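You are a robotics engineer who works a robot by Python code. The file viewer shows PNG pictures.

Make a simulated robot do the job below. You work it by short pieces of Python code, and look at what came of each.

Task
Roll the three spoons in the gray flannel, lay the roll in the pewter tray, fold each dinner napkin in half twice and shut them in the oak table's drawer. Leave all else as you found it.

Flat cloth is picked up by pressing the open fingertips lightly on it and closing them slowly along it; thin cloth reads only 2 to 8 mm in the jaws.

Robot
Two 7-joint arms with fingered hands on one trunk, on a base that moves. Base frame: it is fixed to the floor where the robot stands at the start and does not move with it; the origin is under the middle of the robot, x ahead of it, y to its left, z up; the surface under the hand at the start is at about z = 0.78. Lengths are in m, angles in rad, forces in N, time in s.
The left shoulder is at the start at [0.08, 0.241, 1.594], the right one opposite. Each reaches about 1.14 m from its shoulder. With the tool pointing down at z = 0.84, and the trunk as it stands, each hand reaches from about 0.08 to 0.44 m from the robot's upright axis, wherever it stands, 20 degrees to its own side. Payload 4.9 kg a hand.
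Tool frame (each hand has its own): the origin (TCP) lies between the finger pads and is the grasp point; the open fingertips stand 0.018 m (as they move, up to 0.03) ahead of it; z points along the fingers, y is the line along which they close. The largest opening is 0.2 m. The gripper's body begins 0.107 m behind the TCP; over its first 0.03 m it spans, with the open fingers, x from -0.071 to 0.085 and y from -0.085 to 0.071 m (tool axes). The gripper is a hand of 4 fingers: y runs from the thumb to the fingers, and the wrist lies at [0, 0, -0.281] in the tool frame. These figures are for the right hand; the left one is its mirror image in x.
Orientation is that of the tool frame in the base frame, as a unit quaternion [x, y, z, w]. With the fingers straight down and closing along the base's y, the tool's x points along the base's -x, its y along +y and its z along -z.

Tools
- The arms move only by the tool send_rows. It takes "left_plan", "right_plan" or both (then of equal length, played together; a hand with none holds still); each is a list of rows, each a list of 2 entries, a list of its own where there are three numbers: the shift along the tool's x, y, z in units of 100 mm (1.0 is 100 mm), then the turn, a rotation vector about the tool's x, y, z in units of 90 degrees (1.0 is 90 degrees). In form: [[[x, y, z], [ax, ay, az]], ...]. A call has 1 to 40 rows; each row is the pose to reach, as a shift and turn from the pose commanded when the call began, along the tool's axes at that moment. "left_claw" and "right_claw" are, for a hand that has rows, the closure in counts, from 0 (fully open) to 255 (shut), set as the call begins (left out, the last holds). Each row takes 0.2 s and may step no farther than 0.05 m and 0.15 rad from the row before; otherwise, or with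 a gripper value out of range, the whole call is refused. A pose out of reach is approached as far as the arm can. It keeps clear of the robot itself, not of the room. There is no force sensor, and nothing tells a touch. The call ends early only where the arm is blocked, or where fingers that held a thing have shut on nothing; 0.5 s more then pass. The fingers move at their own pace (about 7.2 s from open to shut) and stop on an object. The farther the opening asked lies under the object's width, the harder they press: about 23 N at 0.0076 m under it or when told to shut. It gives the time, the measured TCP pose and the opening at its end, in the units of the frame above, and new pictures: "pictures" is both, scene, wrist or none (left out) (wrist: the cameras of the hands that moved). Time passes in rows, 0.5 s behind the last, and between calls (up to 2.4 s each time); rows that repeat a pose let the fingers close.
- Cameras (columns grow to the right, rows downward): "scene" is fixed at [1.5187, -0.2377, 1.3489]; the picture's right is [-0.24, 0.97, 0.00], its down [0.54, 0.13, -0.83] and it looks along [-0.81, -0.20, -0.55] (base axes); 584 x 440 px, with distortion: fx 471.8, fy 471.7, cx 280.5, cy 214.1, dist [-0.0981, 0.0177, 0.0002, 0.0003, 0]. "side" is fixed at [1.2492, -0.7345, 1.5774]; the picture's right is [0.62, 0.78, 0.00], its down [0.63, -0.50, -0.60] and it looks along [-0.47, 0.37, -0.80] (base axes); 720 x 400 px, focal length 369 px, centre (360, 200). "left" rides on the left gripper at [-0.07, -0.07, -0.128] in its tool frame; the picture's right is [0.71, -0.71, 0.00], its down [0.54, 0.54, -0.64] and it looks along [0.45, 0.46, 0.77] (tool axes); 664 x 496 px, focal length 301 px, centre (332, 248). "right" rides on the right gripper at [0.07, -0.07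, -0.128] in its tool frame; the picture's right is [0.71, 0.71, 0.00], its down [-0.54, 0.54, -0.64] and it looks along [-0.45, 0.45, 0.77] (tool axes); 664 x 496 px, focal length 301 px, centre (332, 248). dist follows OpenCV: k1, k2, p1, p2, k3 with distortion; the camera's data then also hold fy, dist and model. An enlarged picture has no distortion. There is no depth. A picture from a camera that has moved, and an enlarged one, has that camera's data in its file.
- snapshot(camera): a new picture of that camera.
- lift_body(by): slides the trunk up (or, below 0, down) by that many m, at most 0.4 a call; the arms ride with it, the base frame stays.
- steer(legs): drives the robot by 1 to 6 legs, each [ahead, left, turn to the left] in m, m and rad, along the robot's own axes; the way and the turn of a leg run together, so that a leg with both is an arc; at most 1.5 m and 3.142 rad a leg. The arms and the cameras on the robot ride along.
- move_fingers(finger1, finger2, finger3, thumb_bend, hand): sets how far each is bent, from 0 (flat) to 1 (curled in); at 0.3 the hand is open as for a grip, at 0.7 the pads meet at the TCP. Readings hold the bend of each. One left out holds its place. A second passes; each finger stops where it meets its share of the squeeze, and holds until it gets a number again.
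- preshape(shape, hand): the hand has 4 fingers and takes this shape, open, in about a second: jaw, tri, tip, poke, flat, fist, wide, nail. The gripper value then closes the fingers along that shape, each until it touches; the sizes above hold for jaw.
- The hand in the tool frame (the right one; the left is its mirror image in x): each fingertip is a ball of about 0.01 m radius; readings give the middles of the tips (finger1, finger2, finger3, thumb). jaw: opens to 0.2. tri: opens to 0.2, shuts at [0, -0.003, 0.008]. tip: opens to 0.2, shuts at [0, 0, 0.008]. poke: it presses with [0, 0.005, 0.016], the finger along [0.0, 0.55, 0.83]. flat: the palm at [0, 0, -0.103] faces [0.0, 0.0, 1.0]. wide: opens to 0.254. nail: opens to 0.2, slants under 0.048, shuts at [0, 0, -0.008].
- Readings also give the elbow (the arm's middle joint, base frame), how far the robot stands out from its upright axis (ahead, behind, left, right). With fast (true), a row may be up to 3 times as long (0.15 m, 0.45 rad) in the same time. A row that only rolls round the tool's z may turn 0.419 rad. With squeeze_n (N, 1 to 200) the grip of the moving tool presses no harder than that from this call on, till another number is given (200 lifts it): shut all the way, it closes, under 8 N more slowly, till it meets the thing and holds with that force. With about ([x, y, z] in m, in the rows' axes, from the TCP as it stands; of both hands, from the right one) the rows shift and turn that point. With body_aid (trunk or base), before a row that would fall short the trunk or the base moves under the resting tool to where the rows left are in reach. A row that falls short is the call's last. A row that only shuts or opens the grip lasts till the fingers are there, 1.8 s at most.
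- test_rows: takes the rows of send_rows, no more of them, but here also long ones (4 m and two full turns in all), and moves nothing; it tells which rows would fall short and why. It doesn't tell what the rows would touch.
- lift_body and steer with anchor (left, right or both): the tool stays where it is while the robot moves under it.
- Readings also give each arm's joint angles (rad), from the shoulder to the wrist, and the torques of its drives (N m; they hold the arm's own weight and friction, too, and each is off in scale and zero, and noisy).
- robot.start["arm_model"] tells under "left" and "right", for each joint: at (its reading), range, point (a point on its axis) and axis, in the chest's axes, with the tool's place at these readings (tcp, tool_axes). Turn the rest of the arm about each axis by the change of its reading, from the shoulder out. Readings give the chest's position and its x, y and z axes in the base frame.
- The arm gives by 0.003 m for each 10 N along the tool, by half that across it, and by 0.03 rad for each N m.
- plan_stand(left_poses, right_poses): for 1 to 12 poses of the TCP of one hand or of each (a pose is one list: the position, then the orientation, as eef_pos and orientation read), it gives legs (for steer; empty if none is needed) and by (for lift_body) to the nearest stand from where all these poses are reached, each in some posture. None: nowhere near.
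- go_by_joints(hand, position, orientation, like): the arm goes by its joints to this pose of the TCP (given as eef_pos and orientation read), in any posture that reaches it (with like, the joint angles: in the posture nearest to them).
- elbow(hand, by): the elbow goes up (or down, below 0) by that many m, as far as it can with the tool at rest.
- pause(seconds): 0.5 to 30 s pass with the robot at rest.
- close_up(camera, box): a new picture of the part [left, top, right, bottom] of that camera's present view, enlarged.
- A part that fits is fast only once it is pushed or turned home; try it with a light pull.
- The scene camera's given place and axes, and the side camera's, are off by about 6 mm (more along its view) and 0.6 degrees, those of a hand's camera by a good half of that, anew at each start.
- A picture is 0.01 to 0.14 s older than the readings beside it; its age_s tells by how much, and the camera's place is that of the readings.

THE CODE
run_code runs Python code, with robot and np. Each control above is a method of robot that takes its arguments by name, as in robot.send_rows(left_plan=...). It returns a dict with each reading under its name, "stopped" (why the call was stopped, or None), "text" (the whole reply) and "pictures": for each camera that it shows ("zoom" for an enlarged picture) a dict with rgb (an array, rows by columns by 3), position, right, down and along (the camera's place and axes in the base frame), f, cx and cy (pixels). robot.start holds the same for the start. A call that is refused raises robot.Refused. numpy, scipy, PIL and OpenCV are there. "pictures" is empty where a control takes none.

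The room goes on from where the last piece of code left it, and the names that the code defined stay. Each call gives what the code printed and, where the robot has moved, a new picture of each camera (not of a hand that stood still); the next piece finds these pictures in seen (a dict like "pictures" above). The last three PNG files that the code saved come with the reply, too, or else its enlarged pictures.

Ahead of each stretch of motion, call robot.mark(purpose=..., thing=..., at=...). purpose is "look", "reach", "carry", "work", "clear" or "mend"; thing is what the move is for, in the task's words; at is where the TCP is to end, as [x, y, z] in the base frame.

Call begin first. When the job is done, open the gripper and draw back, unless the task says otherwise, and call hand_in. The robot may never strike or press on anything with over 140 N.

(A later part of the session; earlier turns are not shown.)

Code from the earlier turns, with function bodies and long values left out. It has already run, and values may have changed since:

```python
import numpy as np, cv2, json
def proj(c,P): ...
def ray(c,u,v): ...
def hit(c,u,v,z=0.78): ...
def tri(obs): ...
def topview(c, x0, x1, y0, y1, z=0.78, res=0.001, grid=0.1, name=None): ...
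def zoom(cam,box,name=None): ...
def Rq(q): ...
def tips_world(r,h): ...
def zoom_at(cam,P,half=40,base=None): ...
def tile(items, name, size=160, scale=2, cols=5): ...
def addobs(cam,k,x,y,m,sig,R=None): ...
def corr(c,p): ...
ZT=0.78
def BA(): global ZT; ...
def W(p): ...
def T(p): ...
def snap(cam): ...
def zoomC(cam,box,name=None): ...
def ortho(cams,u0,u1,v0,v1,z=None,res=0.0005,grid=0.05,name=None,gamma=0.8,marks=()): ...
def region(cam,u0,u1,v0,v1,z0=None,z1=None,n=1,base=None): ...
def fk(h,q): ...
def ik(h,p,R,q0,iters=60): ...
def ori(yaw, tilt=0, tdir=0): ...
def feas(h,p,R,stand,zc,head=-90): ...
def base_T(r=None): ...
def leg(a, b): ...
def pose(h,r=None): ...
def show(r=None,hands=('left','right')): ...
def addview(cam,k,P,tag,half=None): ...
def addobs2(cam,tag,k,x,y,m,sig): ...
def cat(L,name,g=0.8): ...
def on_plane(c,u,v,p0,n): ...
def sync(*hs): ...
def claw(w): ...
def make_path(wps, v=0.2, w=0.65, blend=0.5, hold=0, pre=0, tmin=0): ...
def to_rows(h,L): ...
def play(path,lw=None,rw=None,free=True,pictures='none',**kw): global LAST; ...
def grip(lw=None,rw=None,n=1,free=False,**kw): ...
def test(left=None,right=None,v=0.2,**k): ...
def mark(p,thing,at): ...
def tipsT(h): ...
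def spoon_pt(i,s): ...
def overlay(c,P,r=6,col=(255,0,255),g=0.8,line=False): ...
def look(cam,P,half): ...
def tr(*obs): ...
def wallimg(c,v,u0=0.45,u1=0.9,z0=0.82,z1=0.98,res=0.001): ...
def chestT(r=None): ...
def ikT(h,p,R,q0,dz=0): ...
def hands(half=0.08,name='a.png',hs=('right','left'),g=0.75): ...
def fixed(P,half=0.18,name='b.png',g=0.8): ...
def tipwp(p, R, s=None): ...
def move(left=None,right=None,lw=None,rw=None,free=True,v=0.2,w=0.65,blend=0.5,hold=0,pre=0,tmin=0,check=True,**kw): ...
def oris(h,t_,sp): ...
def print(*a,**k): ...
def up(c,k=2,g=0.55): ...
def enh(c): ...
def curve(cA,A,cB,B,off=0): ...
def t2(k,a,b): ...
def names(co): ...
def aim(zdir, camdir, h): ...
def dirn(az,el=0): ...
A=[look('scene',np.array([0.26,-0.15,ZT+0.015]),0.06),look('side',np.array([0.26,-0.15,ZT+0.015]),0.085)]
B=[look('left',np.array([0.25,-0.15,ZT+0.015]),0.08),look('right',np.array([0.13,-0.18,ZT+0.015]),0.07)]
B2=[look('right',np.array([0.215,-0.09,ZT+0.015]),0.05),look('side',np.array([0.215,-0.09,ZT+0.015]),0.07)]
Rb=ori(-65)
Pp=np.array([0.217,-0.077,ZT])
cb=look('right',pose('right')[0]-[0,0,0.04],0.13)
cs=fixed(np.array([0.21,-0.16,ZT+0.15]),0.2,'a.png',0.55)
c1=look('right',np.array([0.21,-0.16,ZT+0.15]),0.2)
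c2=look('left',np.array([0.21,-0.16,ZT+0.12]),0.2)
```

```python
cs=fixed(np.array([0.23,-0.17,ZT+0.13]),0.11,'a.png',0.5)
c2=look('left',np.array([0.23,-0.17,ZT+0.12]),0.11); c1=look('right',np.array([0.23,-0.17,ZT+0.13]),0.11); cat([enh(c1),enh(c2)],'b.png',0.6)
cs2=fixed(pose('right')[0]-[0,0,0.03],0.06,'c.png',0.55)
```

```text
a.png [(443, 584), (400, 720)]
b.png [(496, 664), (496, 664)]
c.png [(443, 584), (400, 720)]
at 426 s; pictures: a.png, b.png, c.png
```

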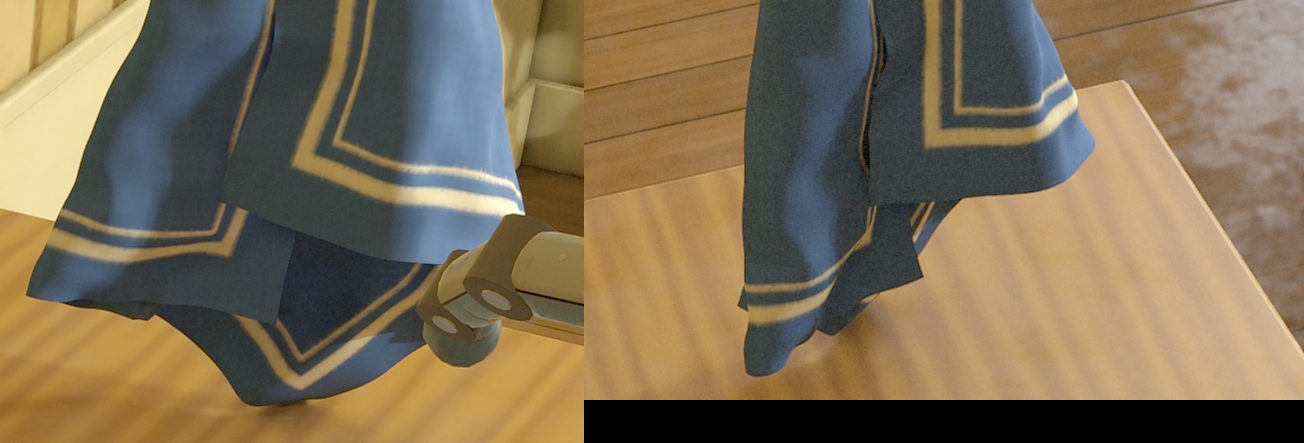

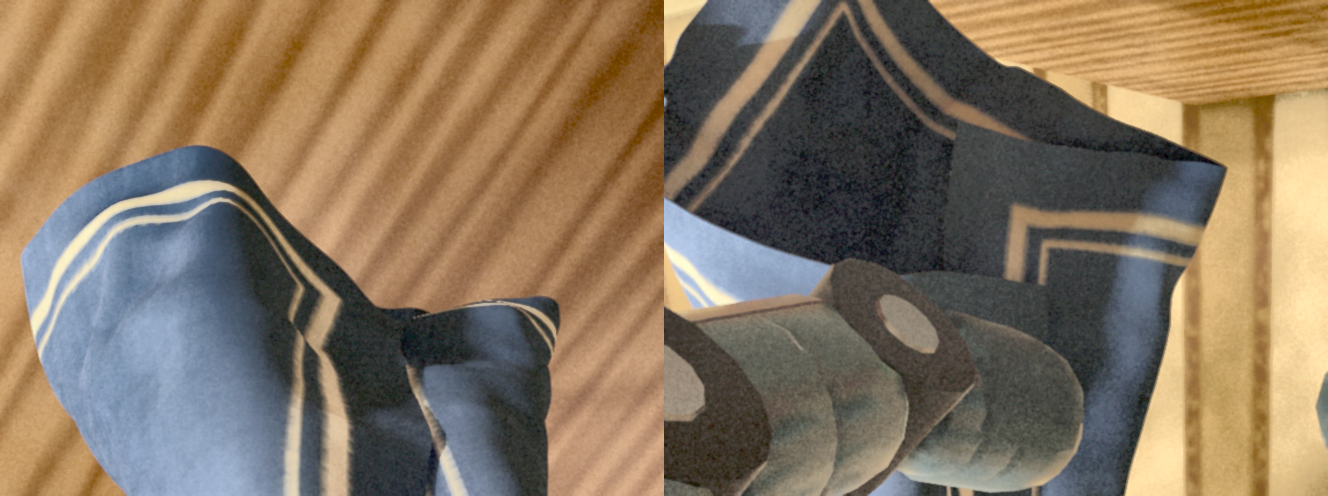

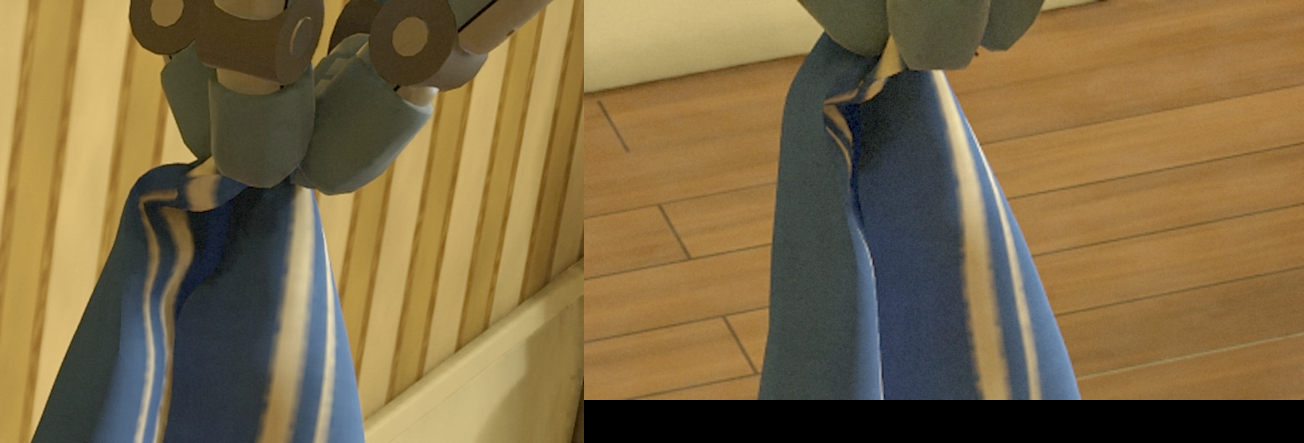

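```python
s_,d_=cs
print('C corner'); Cc=tr((s_,221,200),(d_,870-584,206))
print('C L'); CL=tr((s_,291,166),(d_,924-584,148),(c1,341,300))
print('B corner'); Bc=tr((s_,276,323),(d_,922-584,277),(c2,957-664,120))
print('B L'); BL=tr((s_,231,257),(c2,1011-664,204))
print('B fold'); Bf=tr((s_,27,295),(d_,752-584,376),(c2,1226-664,167))
print('bottom L'); tr((s_,299,391),(c2,846-664,-12))
print('B lower hem'); curve(c2,[(1000-664,135),(1060-664,148),(1130-664,153)],s_,[(276,323),(220,311),(160,304),(100,302),(27,295)])
print('C lower hem'); curve(d_,[(920-584,203),(980-584,197),(1040-584,190)],s_,[(221,200),(290,228),(350,252),(410,264),(445,264)])
print('B up hem'); curve(c2,[(952-664,180),(950-664,240)],s_,[(276,323),(285,280),(295,235)])
top=pose('right')[0]+pose('right')[1][:,2]*0.008; print(np.linalg.norm(Bc-top),np.linalg.norm(Cc-top))
```

```text
C corner
[ 0.223  -0.2007  0.1305] err 0.2
C L
[ 0.2203 -0.1759  0.15  ] err 0.7
B corner
[ 0.2099 -0.1758  0.0785] err 0.7
B L
[ 0.2126 -0.1965  0.1036] err 0.5
B fold
[ 0.2578 -0.2648  0.0881] err 0.9
bottom L
[ 0.1662 -0.1728  0.032 ] err 3.8
B lower hem
(336, 135) [ 0.222  -0.1831  0.0839] 0.1
(396, 148) [ 0.2312 -0.2023  0.0866] 0.0
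(466, 153) [ 0.2408 -0.2288  0.0862] 0.1
C lower hem
(336, 203) [ 0.2268 -0.1804  0.1291] 0.0
(396, 197) [ 0.2234 -0.1532  0.1228] 0.1
(456, 190) [ 0.2325 -0.13    0.1264] 0.1
B up hem
(288, 180) [ 0.2056 -0.1755  0.0973] 0.1
(286, 240) [ 0.2051 -0.174   0.1159] 0.9
0.2890395270427474 0.23989754386279713
at 426 s; pictures: none, as the robot has not moved
```

```python
zt=dirn(-126,30); Rl=aim(zt,[0,0,-1],'left'); Pp=np.array([0.222,-0.189,ZT+0.238])
mark('reach','blue dinner napkin (second corner)',Pp)
p0,R0=pose('right')
move(right=[(p0+[0,0,0.075],R0),(p0+[0,0,0.145],R0)],left=[([0.37,-0.05,ZT+0.19],aim(dirn(-126,5),[0,0,-1],'left')),tipwp(Pp-zt*0.10+[0.02,0,0.012],Rl)],blend=1.0,lw=0.055,w=0.45)
show()
cs=fixed(np.array([0.23,-0.17,ZT+0.25]),0.11,'a.png',0.5)
c2=look('left',np.array([0.23,-0.17,ZT+0.24]),0.11); c1=look('right',np.array([0.23,-0.17,ZT+0.26]),0.14); cat([enh(c1),enh(c2)],'b.png',0.6)
```

```text
rows 16 err mm/deg {'left': ([0.7, -0.1, 0.1], np.float64(0.3)), 'right': ([0.1, -0.2, -0.2], np.float64(0.0))} w {'left': 0.0552, 'right': 0.0}
t 431.1 stopped None base [ 0.366  0.522 -1.567] chest z 1.4232
left [ 0.2977 -0.1134  0.9753] y [-0.37  0.7   0.61] z [-0.51 -0.7   0.5 ] w 0.0552 jaw q [ 0.9   0.53 -2.09  1.42 -2.21 -1.    1.88] elb [0.75 0.29 1.03]
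right [ 0.1988 -0.1693  1.2991] y [-0.18 -0.98  0.07] z [ 0.18 -0.11 -0.98] w 0.0 jaw q [ 0.86  1.86 -1.48  1.81  1.89 -1.38  1.14] elb [-0.17  0.13  1.56]
a.png [(443, 584), (400, 720)]
b.png [(496, 664), (496, 664)]
at 431 s; pictures: scene, right, left, side, a.png, b.png
```

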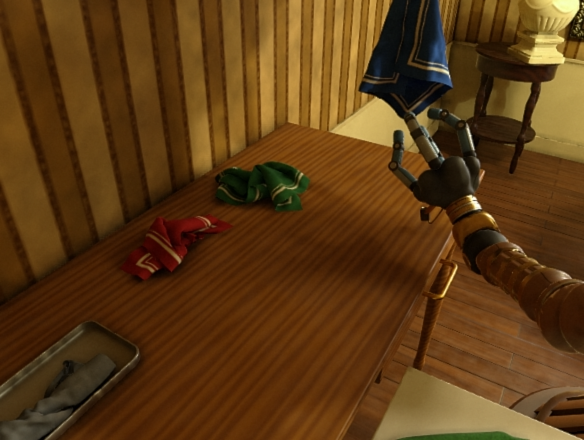

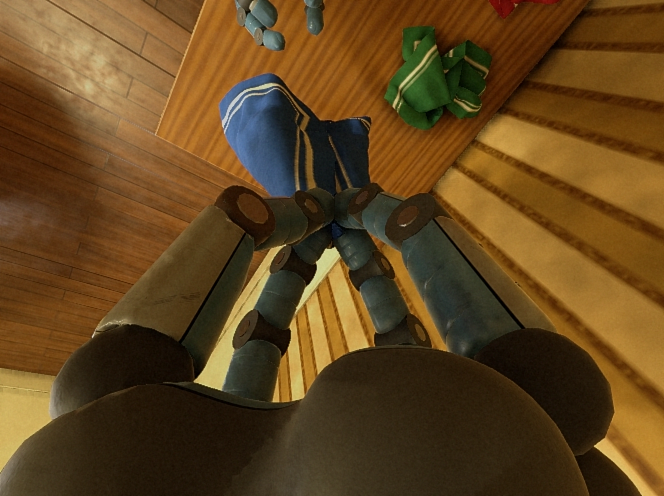

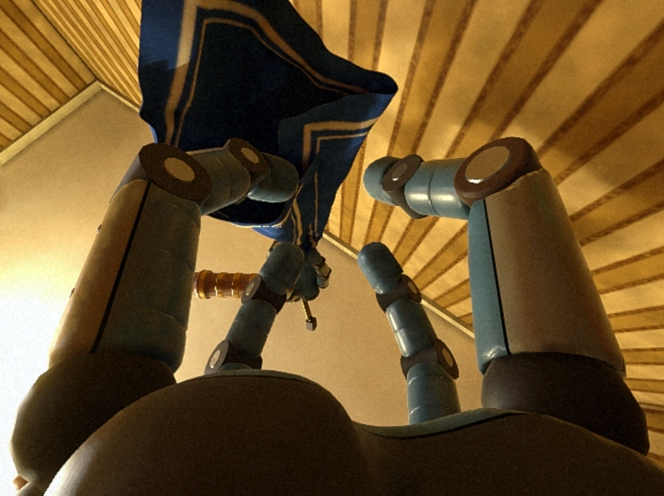

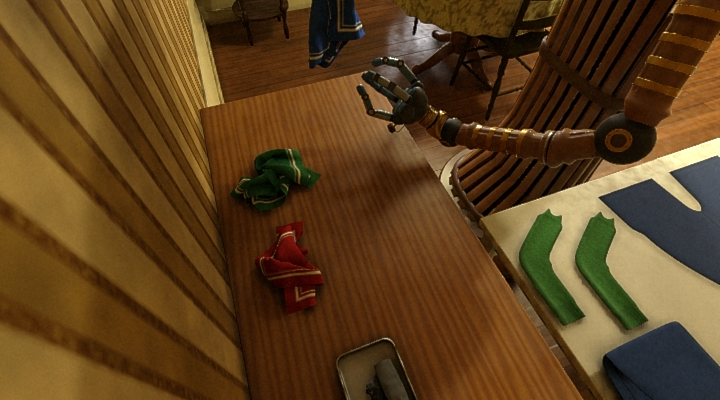

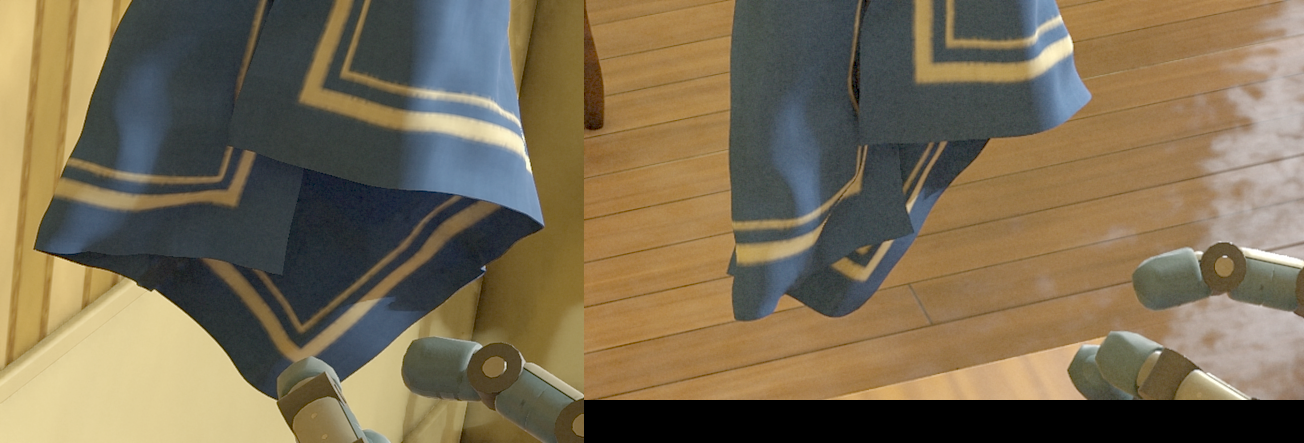

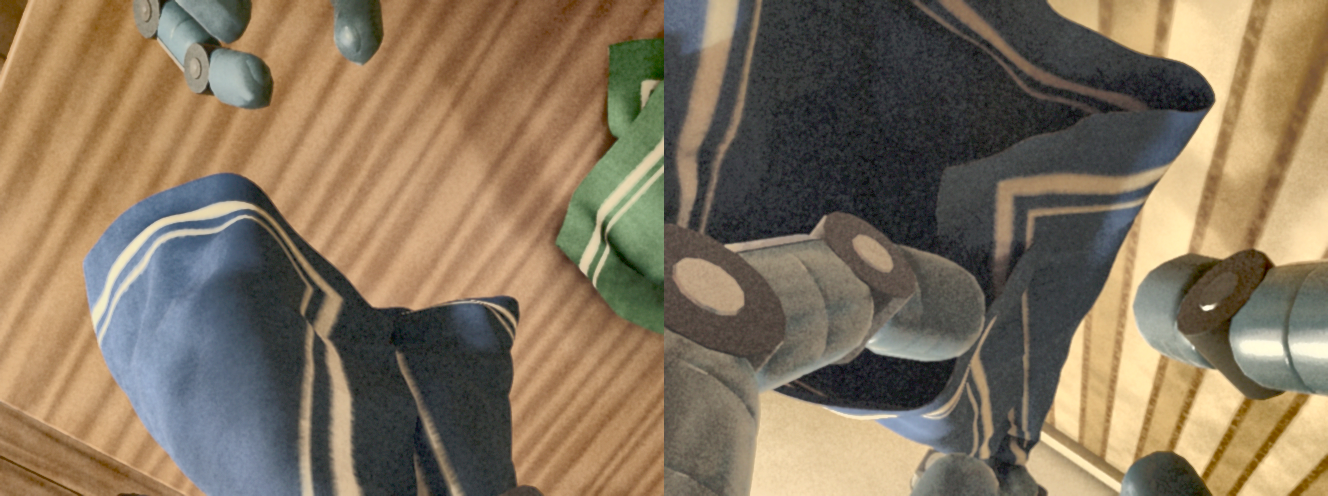

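```python
s_,d_=cs
Bc=tr((s_,283,274),(d_,915-584,234),(c2,940-664,168))
BL=tr((s_,237,205),(c2,997-664,181))
Bf=tr((s_,35,248),(d_,745-584,320),(c2,1213-664,100))
Cc=tr((s_,228,143),(d_,860-584,144))
curve(c2,[(990-664,153),(1050-664,132),(1110-664,113)],s_,[(283,274),(220,262),(160,255),(100,253),(35,248)])
print(tipsT('left')-[0,0,ZT])
```

```text
[ 0.2065 -0.1751  0.2225] err 0.8
[ 0.2084 -0.1977  0.2477] err 0.1
[ 0.2572 -0.2627  0.2332] err 1.5
[ 0.2206 -0.2007  0.2754] err 0.2
(326, 153) [ 0.2138 -0.1903  0.2252] 0.1
(386, 132) [ 0.2229 -0.211   0.2276] 0.2
(446, 113) [ 0.2338 -0.2307  0.2289] 0.2
[[ 0.26470811 -0.11474885  0.17679489]
 [ 0.28019369 -0.0935775   0.22264312]
 [ 0.3228554  -0.12448242  0.22282998]
 [ 0.3073822  -0.14527319  0.17753403]]
at 431 s; pictures: none, as the robot has not moved
```

```python
zt=dirn(-136,32); Rl=aim(zt,[0,0,-1],'left'); Pp=np.array([0.208,-0.190,ZT+0.237])
mark('reach','blue dinner napkin (second corner)',Pp)
move(left=[tipwp(Pp-zt*0.045-[0,0,0.008],Rl,0.07),tipwp(Pp,Rl,0.04)],lw=0.05,free=False)
cs=fixed(Pp,0.07,'c.png',0.5)
move(left=[tipwp(Pp,Rl)],lw=0.0,tmin=2.0,squeeze_n=18)
cs=fixed(Pp,0.08,'a.png',0.5)
c2=look('left',Pp,0.07); cat([enh(c2)],'b.png',0.6)
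```

```text
rows 14 err mm/deg {'left': ([0.3, -0.2, 0.1], np.float64(0.4))} w {'left': 0.0499}
c.png [(443, 584), (400, 720)]
rows 10 err mm/deg {'left': ([0.1, -0.2, -0.2], np.float64(0.4))} w {'left': 0.0}
a.png [(443, 584), (400, 720)]
b.png [(496, 664)]
at 439 s; pictures: scene, left, side, c.png, a.png, b.png
```

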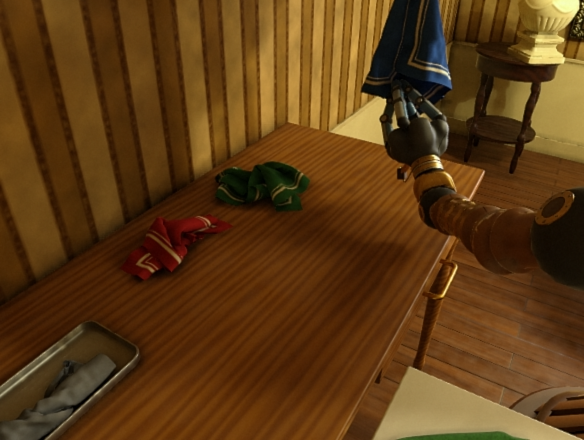

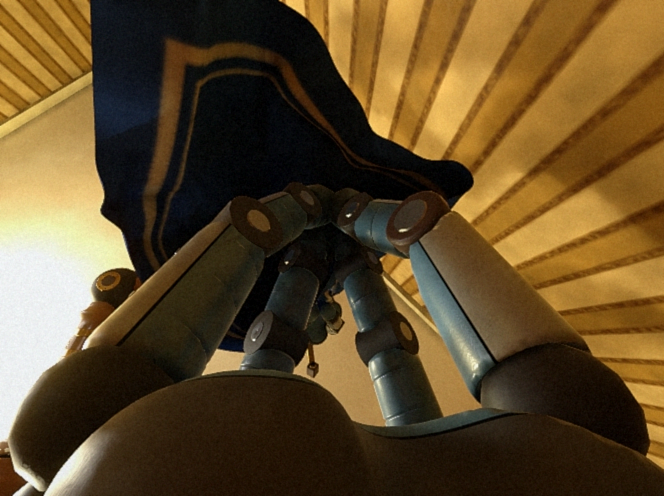

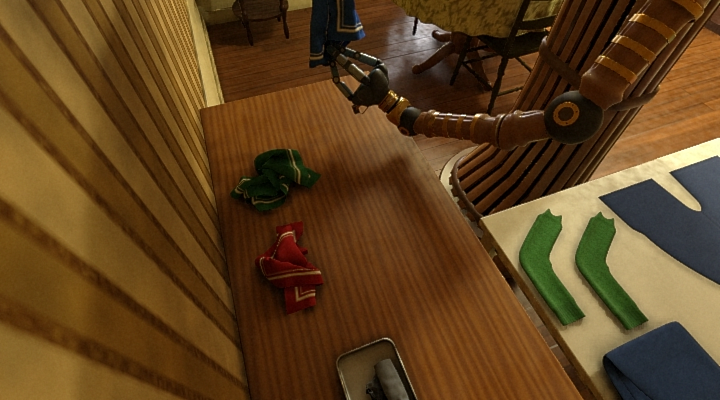

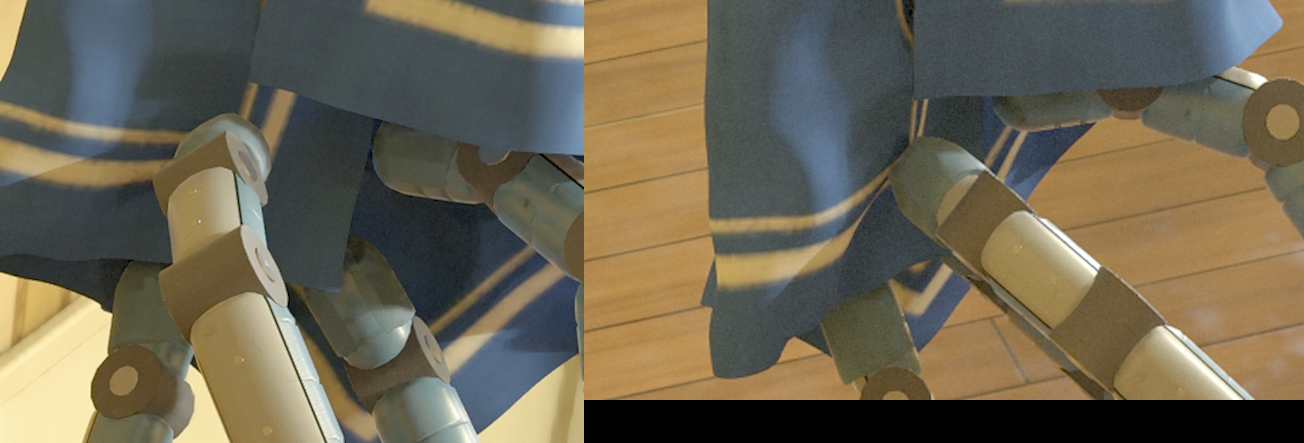

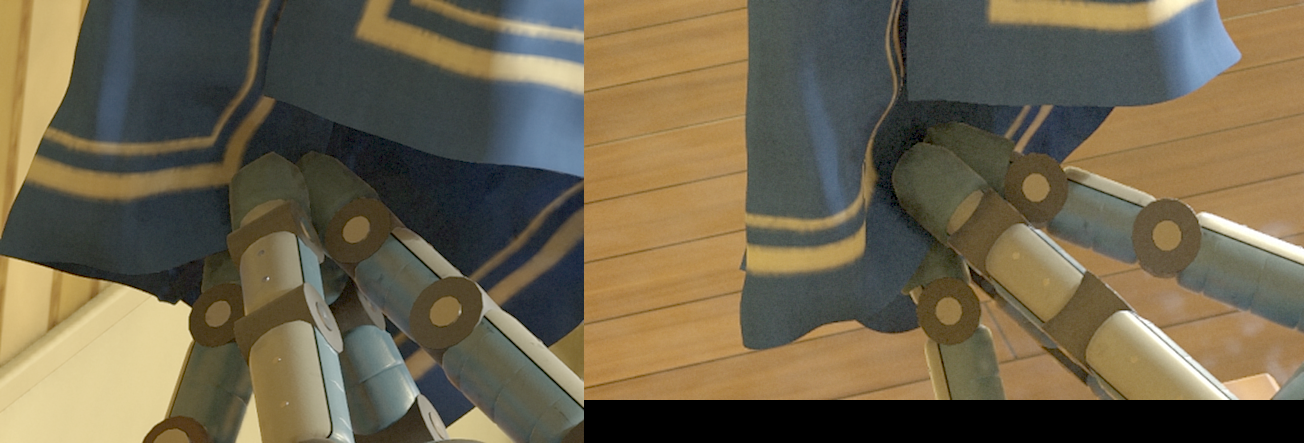

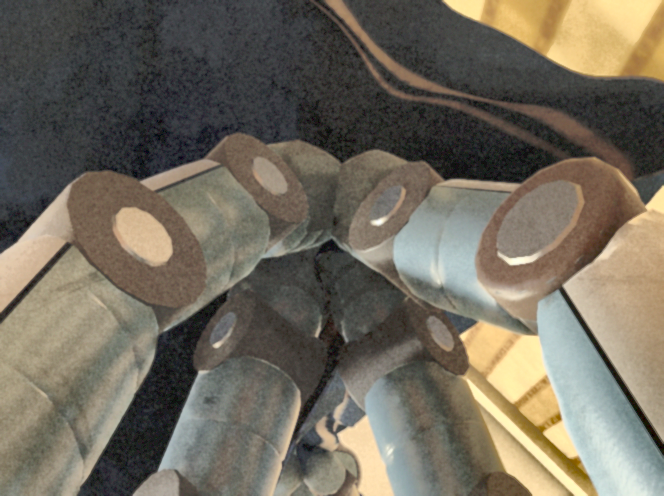

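```python
RLf=aim(dirn(180,-50),[1,0,0],'left')
mark('work','spread the blue dinner napkin',[0.335,-0.17,ZT+0.36])
L=[tipwp([0.26,-0.185,ZT+0.262],aim(dirn(-145,10),[0,0,-1],'left'),0.1),tipwp([0.315,-0.175,ZT+0.31],aim(dirn(-163,-22),[0,0,-1],'left'),0.1),tipwp([0.335,-0.17,ZT+0.36],RLf,0.1)]
Rw=[tipwp([0.16,-0.172,ZT+0.50],ori(-75,12,-20),0.1),tipwp([0.10,-0.172,ZT+0.44],ori(-38,15,-10),0.1),tipwp([0.068,-0.17,ZT+0.36],ori(0,18,0),0.1)]
move(left=L,right=Rw,blend=1.0,w=0.55)
show()
cs=fixed(np.array([0.2,-0.17,ZT+0.21]),0.26,'a.png',0.55)
c1=snap('right'); c2=snap('left'); cat([c1['rgb'],c2['rgb']],'b.png',0.55)
```

```text
Traceback (most recent call last):
  File "code140", line 5, in <module>
    move(left=L,right=Rw,blend=1.0,w=0.55)
    ~~~~^^^^^^^^^^^^^^^^^^^^^^^^^^^^^^^^^^
  File "code59", line 9, in move
    if 'every row is in reach' not in r['text']: raise RuntimeError('NOT MOVED: '+r['text'].split('\n')[0])
                                                 ^^^^^^^^^^^^^^^^^^^^^^^^^^^^^^^^^^^^^^^^^^^^^^^^^^^^^^^^^^
RuntimeError: NOT MOVED: left hand would fall short: row 17, 18, 19, 20, 21 (row 17: joint 3, 7 at its end (1 is at the shoulder); short by 0.009 m and 0.105 rad; another posture of the arm reaches the last pose; with body_aid the robot looks for a place from which the rows are in reach)
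at 439 s; pictures: scene, side
```

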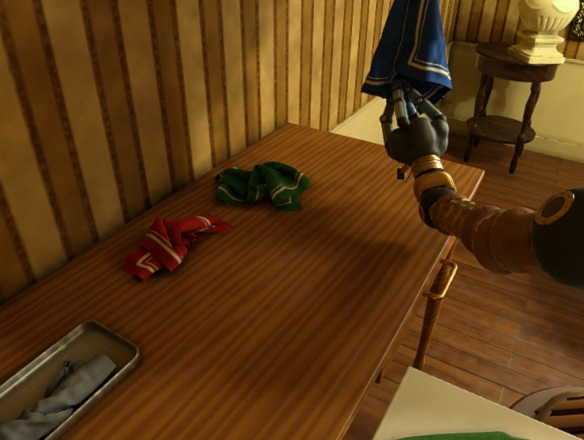

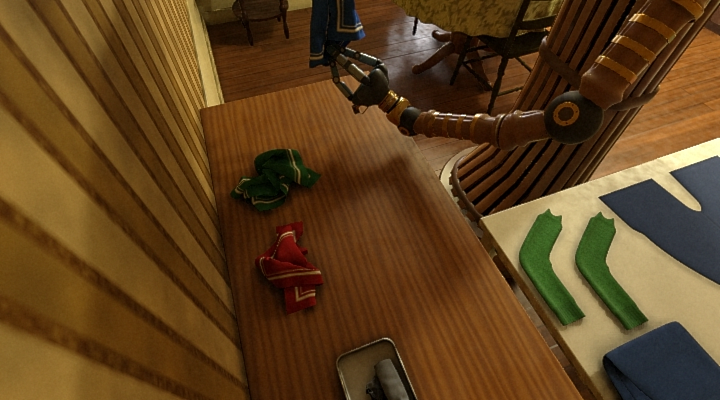

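```python
L=[tipwp([0.26,-0.185,ZT+0.262],aim(dirn(-122,5),[0,0,-1],'left'),0.1),tipwp([0.312,-0.175,ZT+0.31],aim(dirn(-130,-35),[0,0,-1],'left'),0.1),tipwp([0.335,-0.17,ZT+0.36],aim(dirn(-172,-55),[1,0.15,0],'left'),0.1)]
move(left=L,right=Rw,blend=1.0,w=0.55)
show()
cs=fixed(np.array([0.2,-0.17,ZT+0.21]),0.26,'a.png',0.55)
c1=snap('right'); c2=snap('left'); cat([c1['rgb'],c2['rgb']],'b.png',0.55)
```

```text
rows 24 err mm/deg {'left': ([-0.7, 0.6, 0.9], np.float64(0.3)), 'right': ([-0.0, 0.3, -0.8], np.float64(0.3))} w {'left': 0.0, 'right': 0.0}
t 445.1 stopped None base [ 0.366  0.522 -1.567] chest z 1.4237
left [ 0.3388 -0.1688  1.1466] y [-0.68  0.61  0.41] z [-0.56 -0.08 -0.82] w 0.0 jaw q [ 0.63  1.78 -1.85  1.82  1.97 -0.68 -1.23] elb [0.84 0.07 1.5 ]
right [ 0.0655 -0.1697  1.146 ] y [ 0.95 -0.01  0.31] z [ 0.31 -0.   -0.95] w 0.0 jaw q [ 1.06  1.48 -1.5   1.73  1.74 -1.46 -0.9 ] elb [-0.24  0.19  1.39]
a.png [(443, 584), (400, 720)]
b.png [(496, 664), (496, 664)]
at 445 s; pictures: scene, right, left, side, a.png, b.png
```

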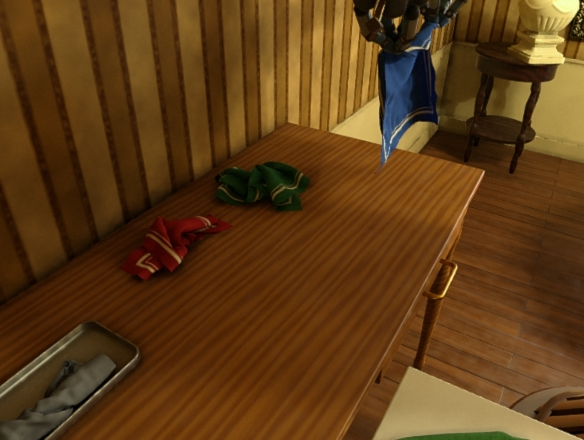

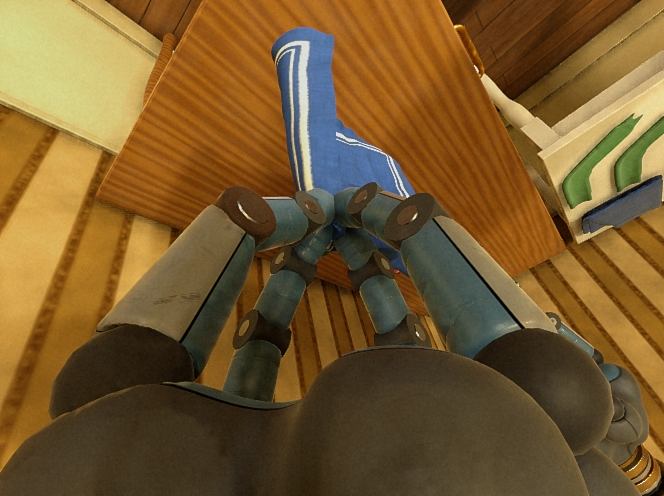

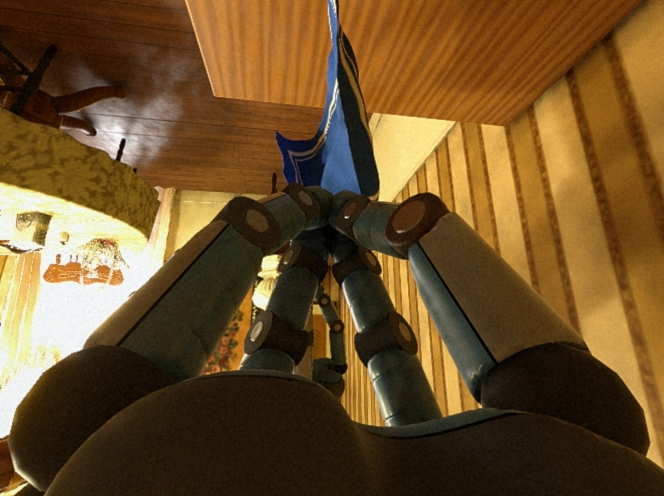

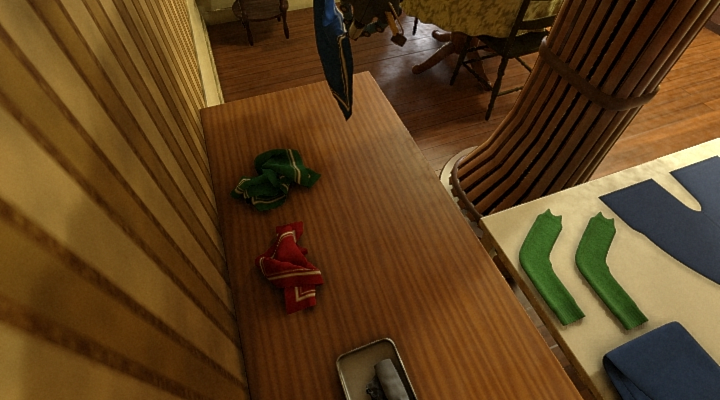

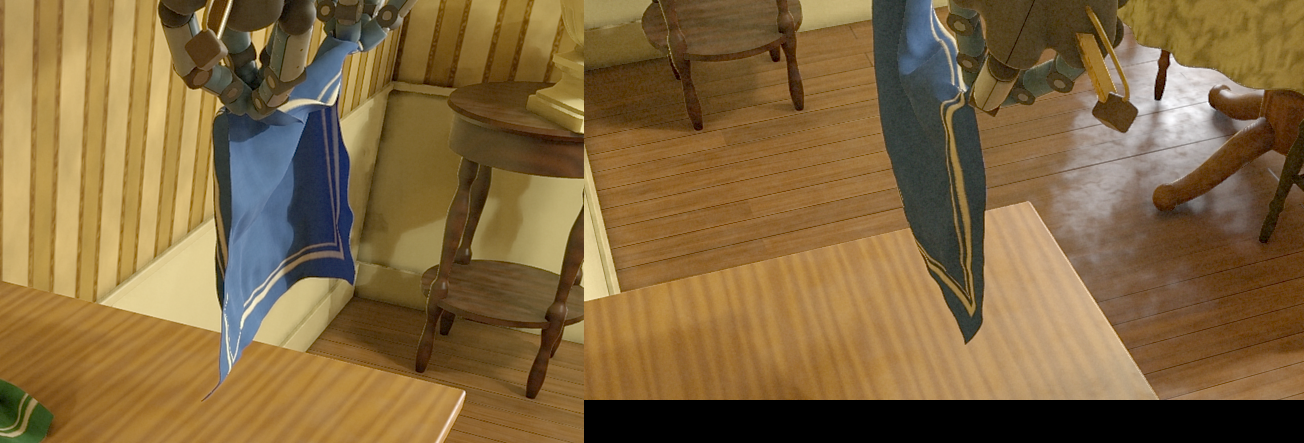

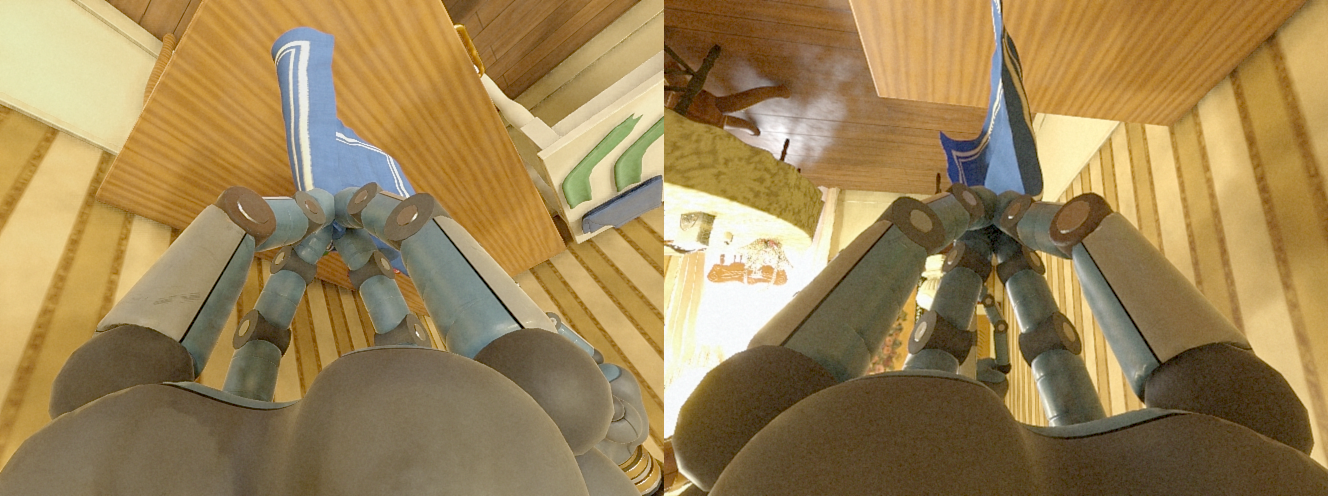

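```python
RL=aim(dirn(-165,-62),[1,0.25,0],'left')
zt=dirn(-48,30); Rr=aim(zt,[0,0,-1],'right')
mark('mend','blue dinner napkin (corner grip)',[0.2,-0.16,ZT+0.25])
L=[tipwp([0.32,-0.175,ZT+0.45],aim(dirn(-170,-58),[1,0.2,0],'left'),0.1),tipwp([0.29,-0.18,ZT+0.51],RL,0.1),tipwp([0.27,-0.18,ZT+0.535],RL,0.1)]
Rw=[tipwp([0.10,-0.17,ZT+0.31],aim(dirn(-40,-45),[0,0,-1],'right'),0.1),tipwp([0.16,-0.17,ZT+0.275],aim(dirn(-56,-5),[0,0,-1],'right'),0.1),tipwp([0.215,-0.17,ZT+0.262],aim(dirn(-54,28),[0,0,-1],'right'),0.1)]
move(left=L,right=Rw,blend=1.0,w=0.55)
show()
cs=fixed(np.array([0.25,-0.17,ZT+0.25]),0.18,'a.png',0.55)
c1=snap('right'); c2=snap('left'); cat([c1['rgb'],c2['rgb']],'b.png',0.55)
```

```text
rows 23 err mm/deg {'left': ([0.3, 0.0, 0.5], np.float64(0.3)), 'right': ([0.7, -0.3, 0.5], np.float64(0.3))} w {'left': 0.0, 'right': 0.0}
t 451.4 stopped None base [ 0.366  0.522 -1.567] chest z 1.4235
left [ 0.2739 -0.179   1.3218] y [-0.77  0.54  0.33] z [-0.46 -0.12 -0.88] w 0.0 jaw q [ 0.49  1.91 -1.57  1.68  1.97 -1.05 -0.95] elb [0.77 0.05 1.57]
right [ 0.2116 -0.1646  1.0379] y [0.37 0.69 0.62] z [ 0.52 -0.71  0.47] w 0.0 jaw q [ 1.36  0.76 -2.15  1.61  0.72  0.86 -0.85] elb [-0.15  0.35  1.08]
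a.png [(443, 584), (400, 720)]
b.png [(496, 664), (496, 664)]
at 452 s; pictures: scene, right, left, side, a.png, b.png
```

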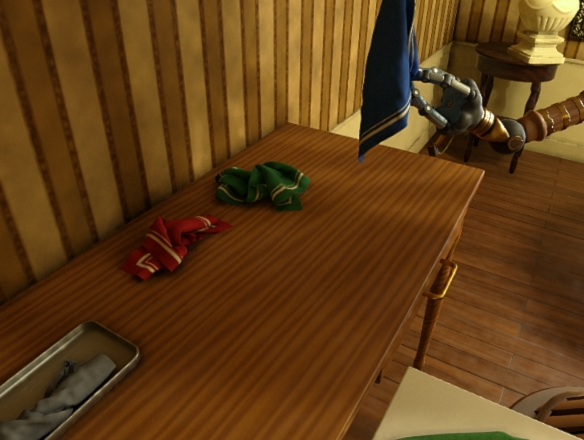

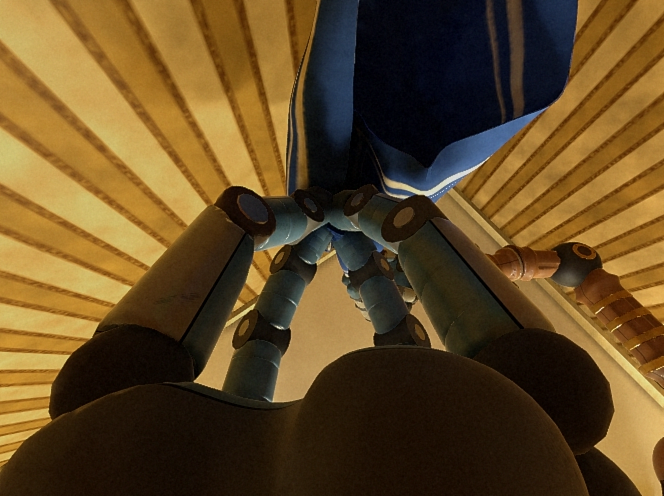

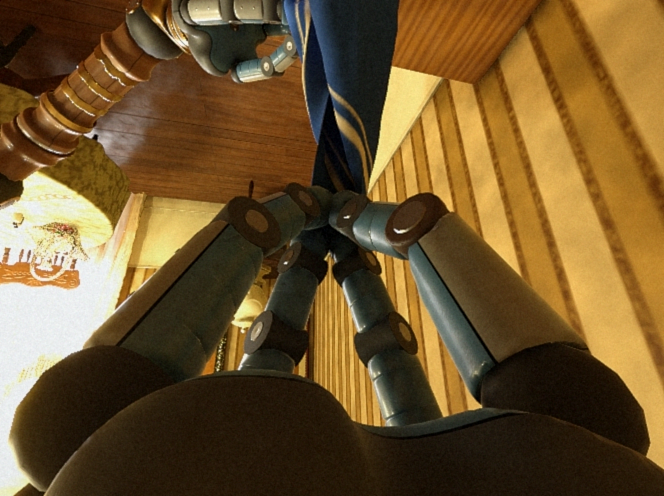

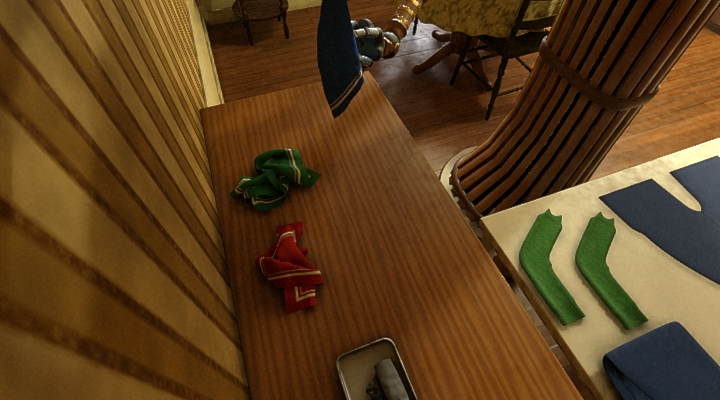

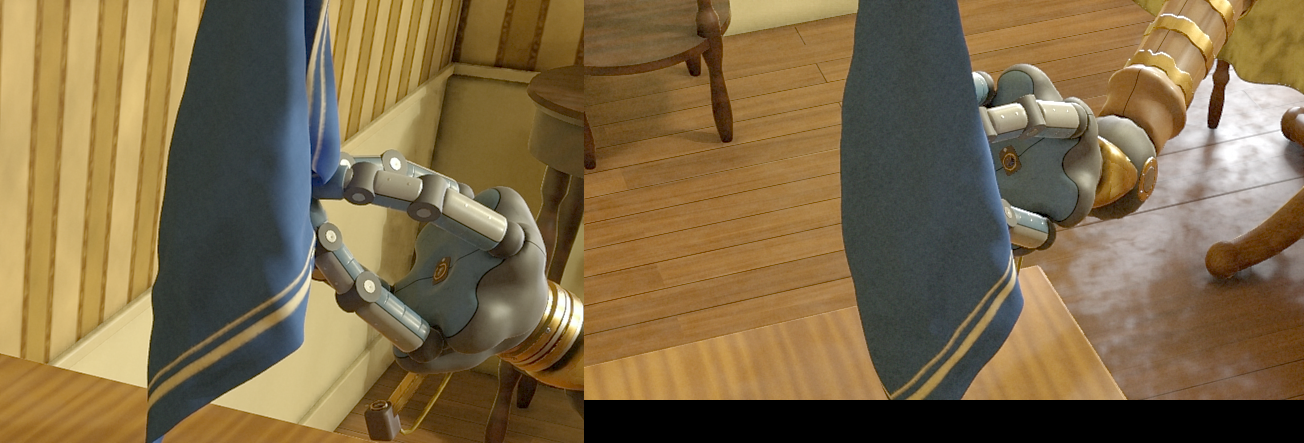

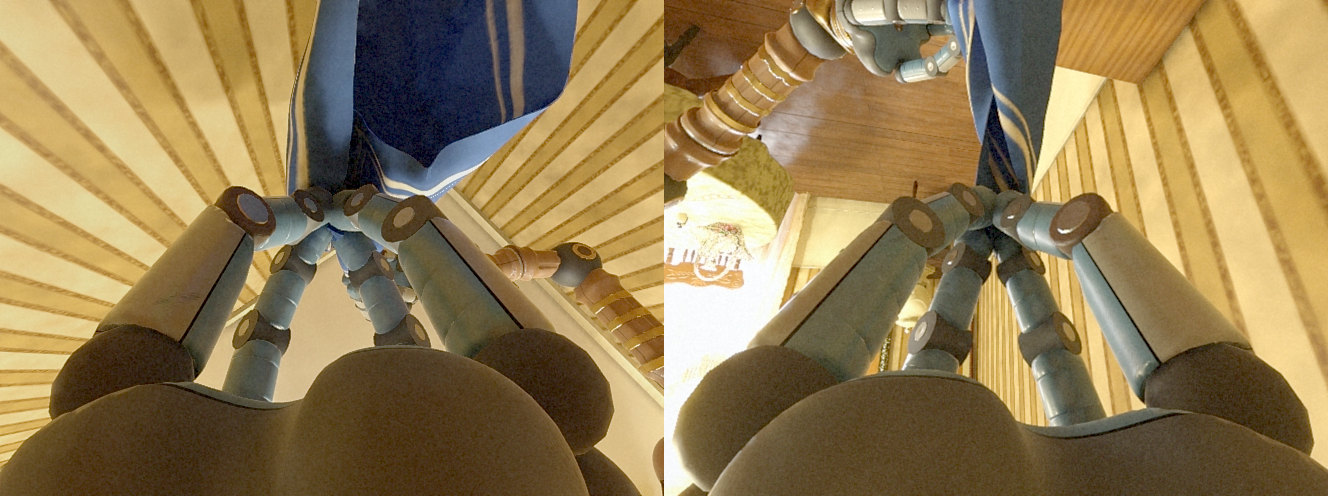

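```python
p0,R0=pose('right')
move(right=[(p0+[0.008,-0.004,-0.012],R0,0.02)],rw=0.045,tmin=1.6)
move(right=[(p0-R0[:,2]*0.05+[0,0,-0.025],R0,0.04)],blend=1.0,hold=3)
cs=fixed(np.array([0.25,-0.17,ZT+0.23]),0.14,'a.png',0.55)
c1=snap('right'); c2=snap('left'); cat([enh(c1),c2['rgb']],'b.png',0.6)
```

```text
rows 8 err mm/deg {'right': ([0.1, 0.5, 0.1], np.float64(0.1))} w {'right': 0.0403}
rows 16 err mm/deg {'right': ([0.1, -0.2, 0.1], np.float64(0.1))} w {'right': 0.0446}
a.png [(443, 584), (400, 720)]
b.png [(496, 664), (496, 664)]
at 459 s; pictures: scene, right, side, a.png, b.png
```

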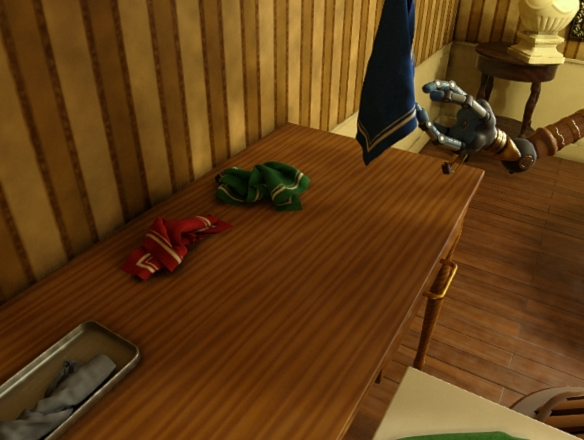

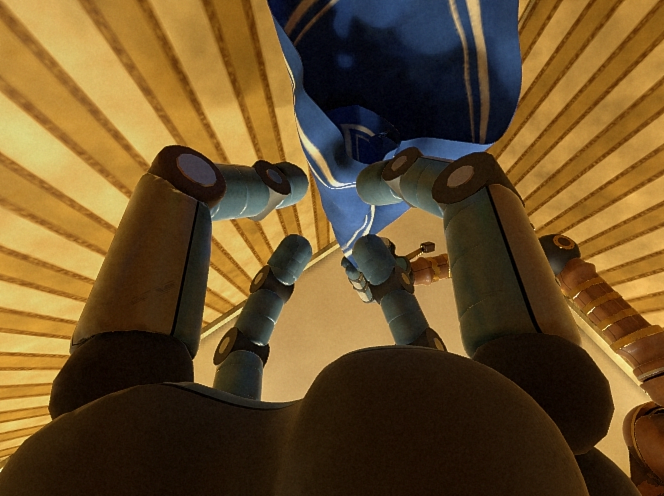

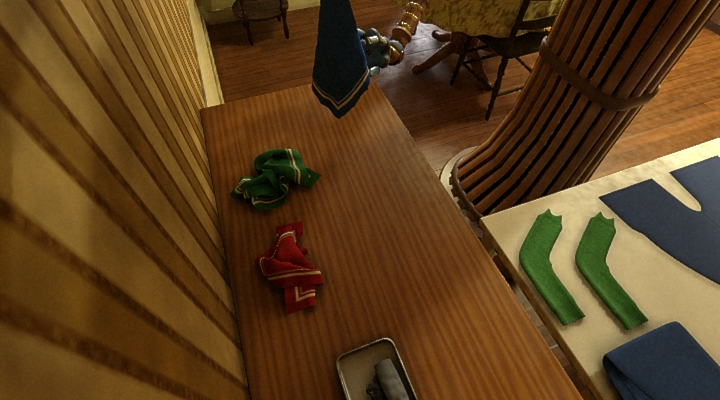

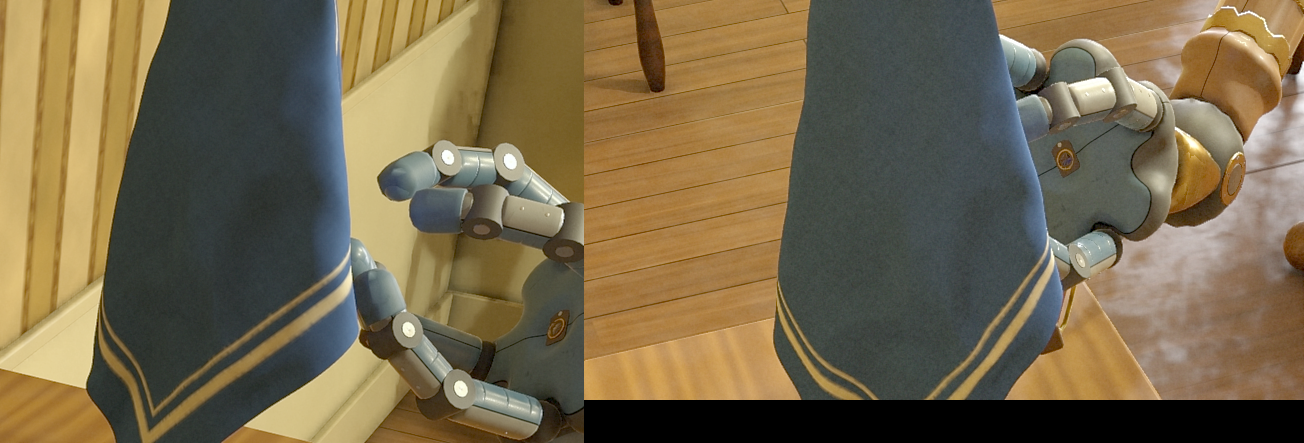

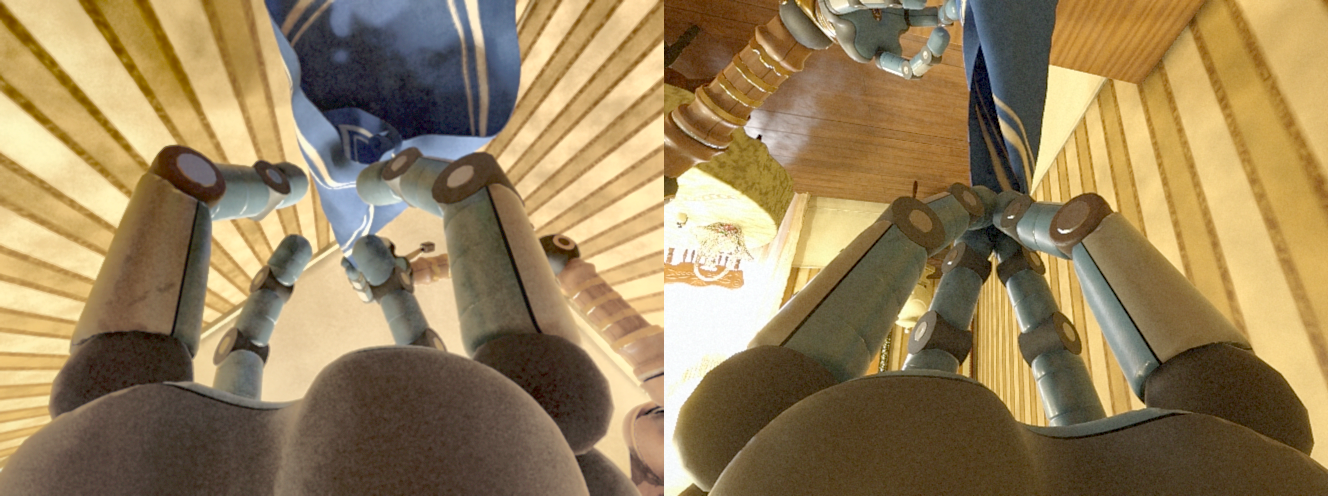

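```python
c1=zoomC('right',[270,60,530,254]); c1b=zoomC('right',[310,100,430,190]); c2=zoomC('left',[230,0,410,135])
cat([enh(c1),enh(c1b)],'b.png',0.6); cat([enh(c2)],'c.png',0.6)
for p in tipsT('right'): print(np.round(p-[0,0,ZT],3))
```

```text
b.png [(496, 664), (496, 664)]
c.png [(496, 664)]
[ 0.214 -0.13   0.194]
[ 0.202 -0.112  0.234]
[ 0.166 -0.14   0.234]
[ 0.178 -0.157  0.195]
at 460 s; pictures: b.png, c.png
```

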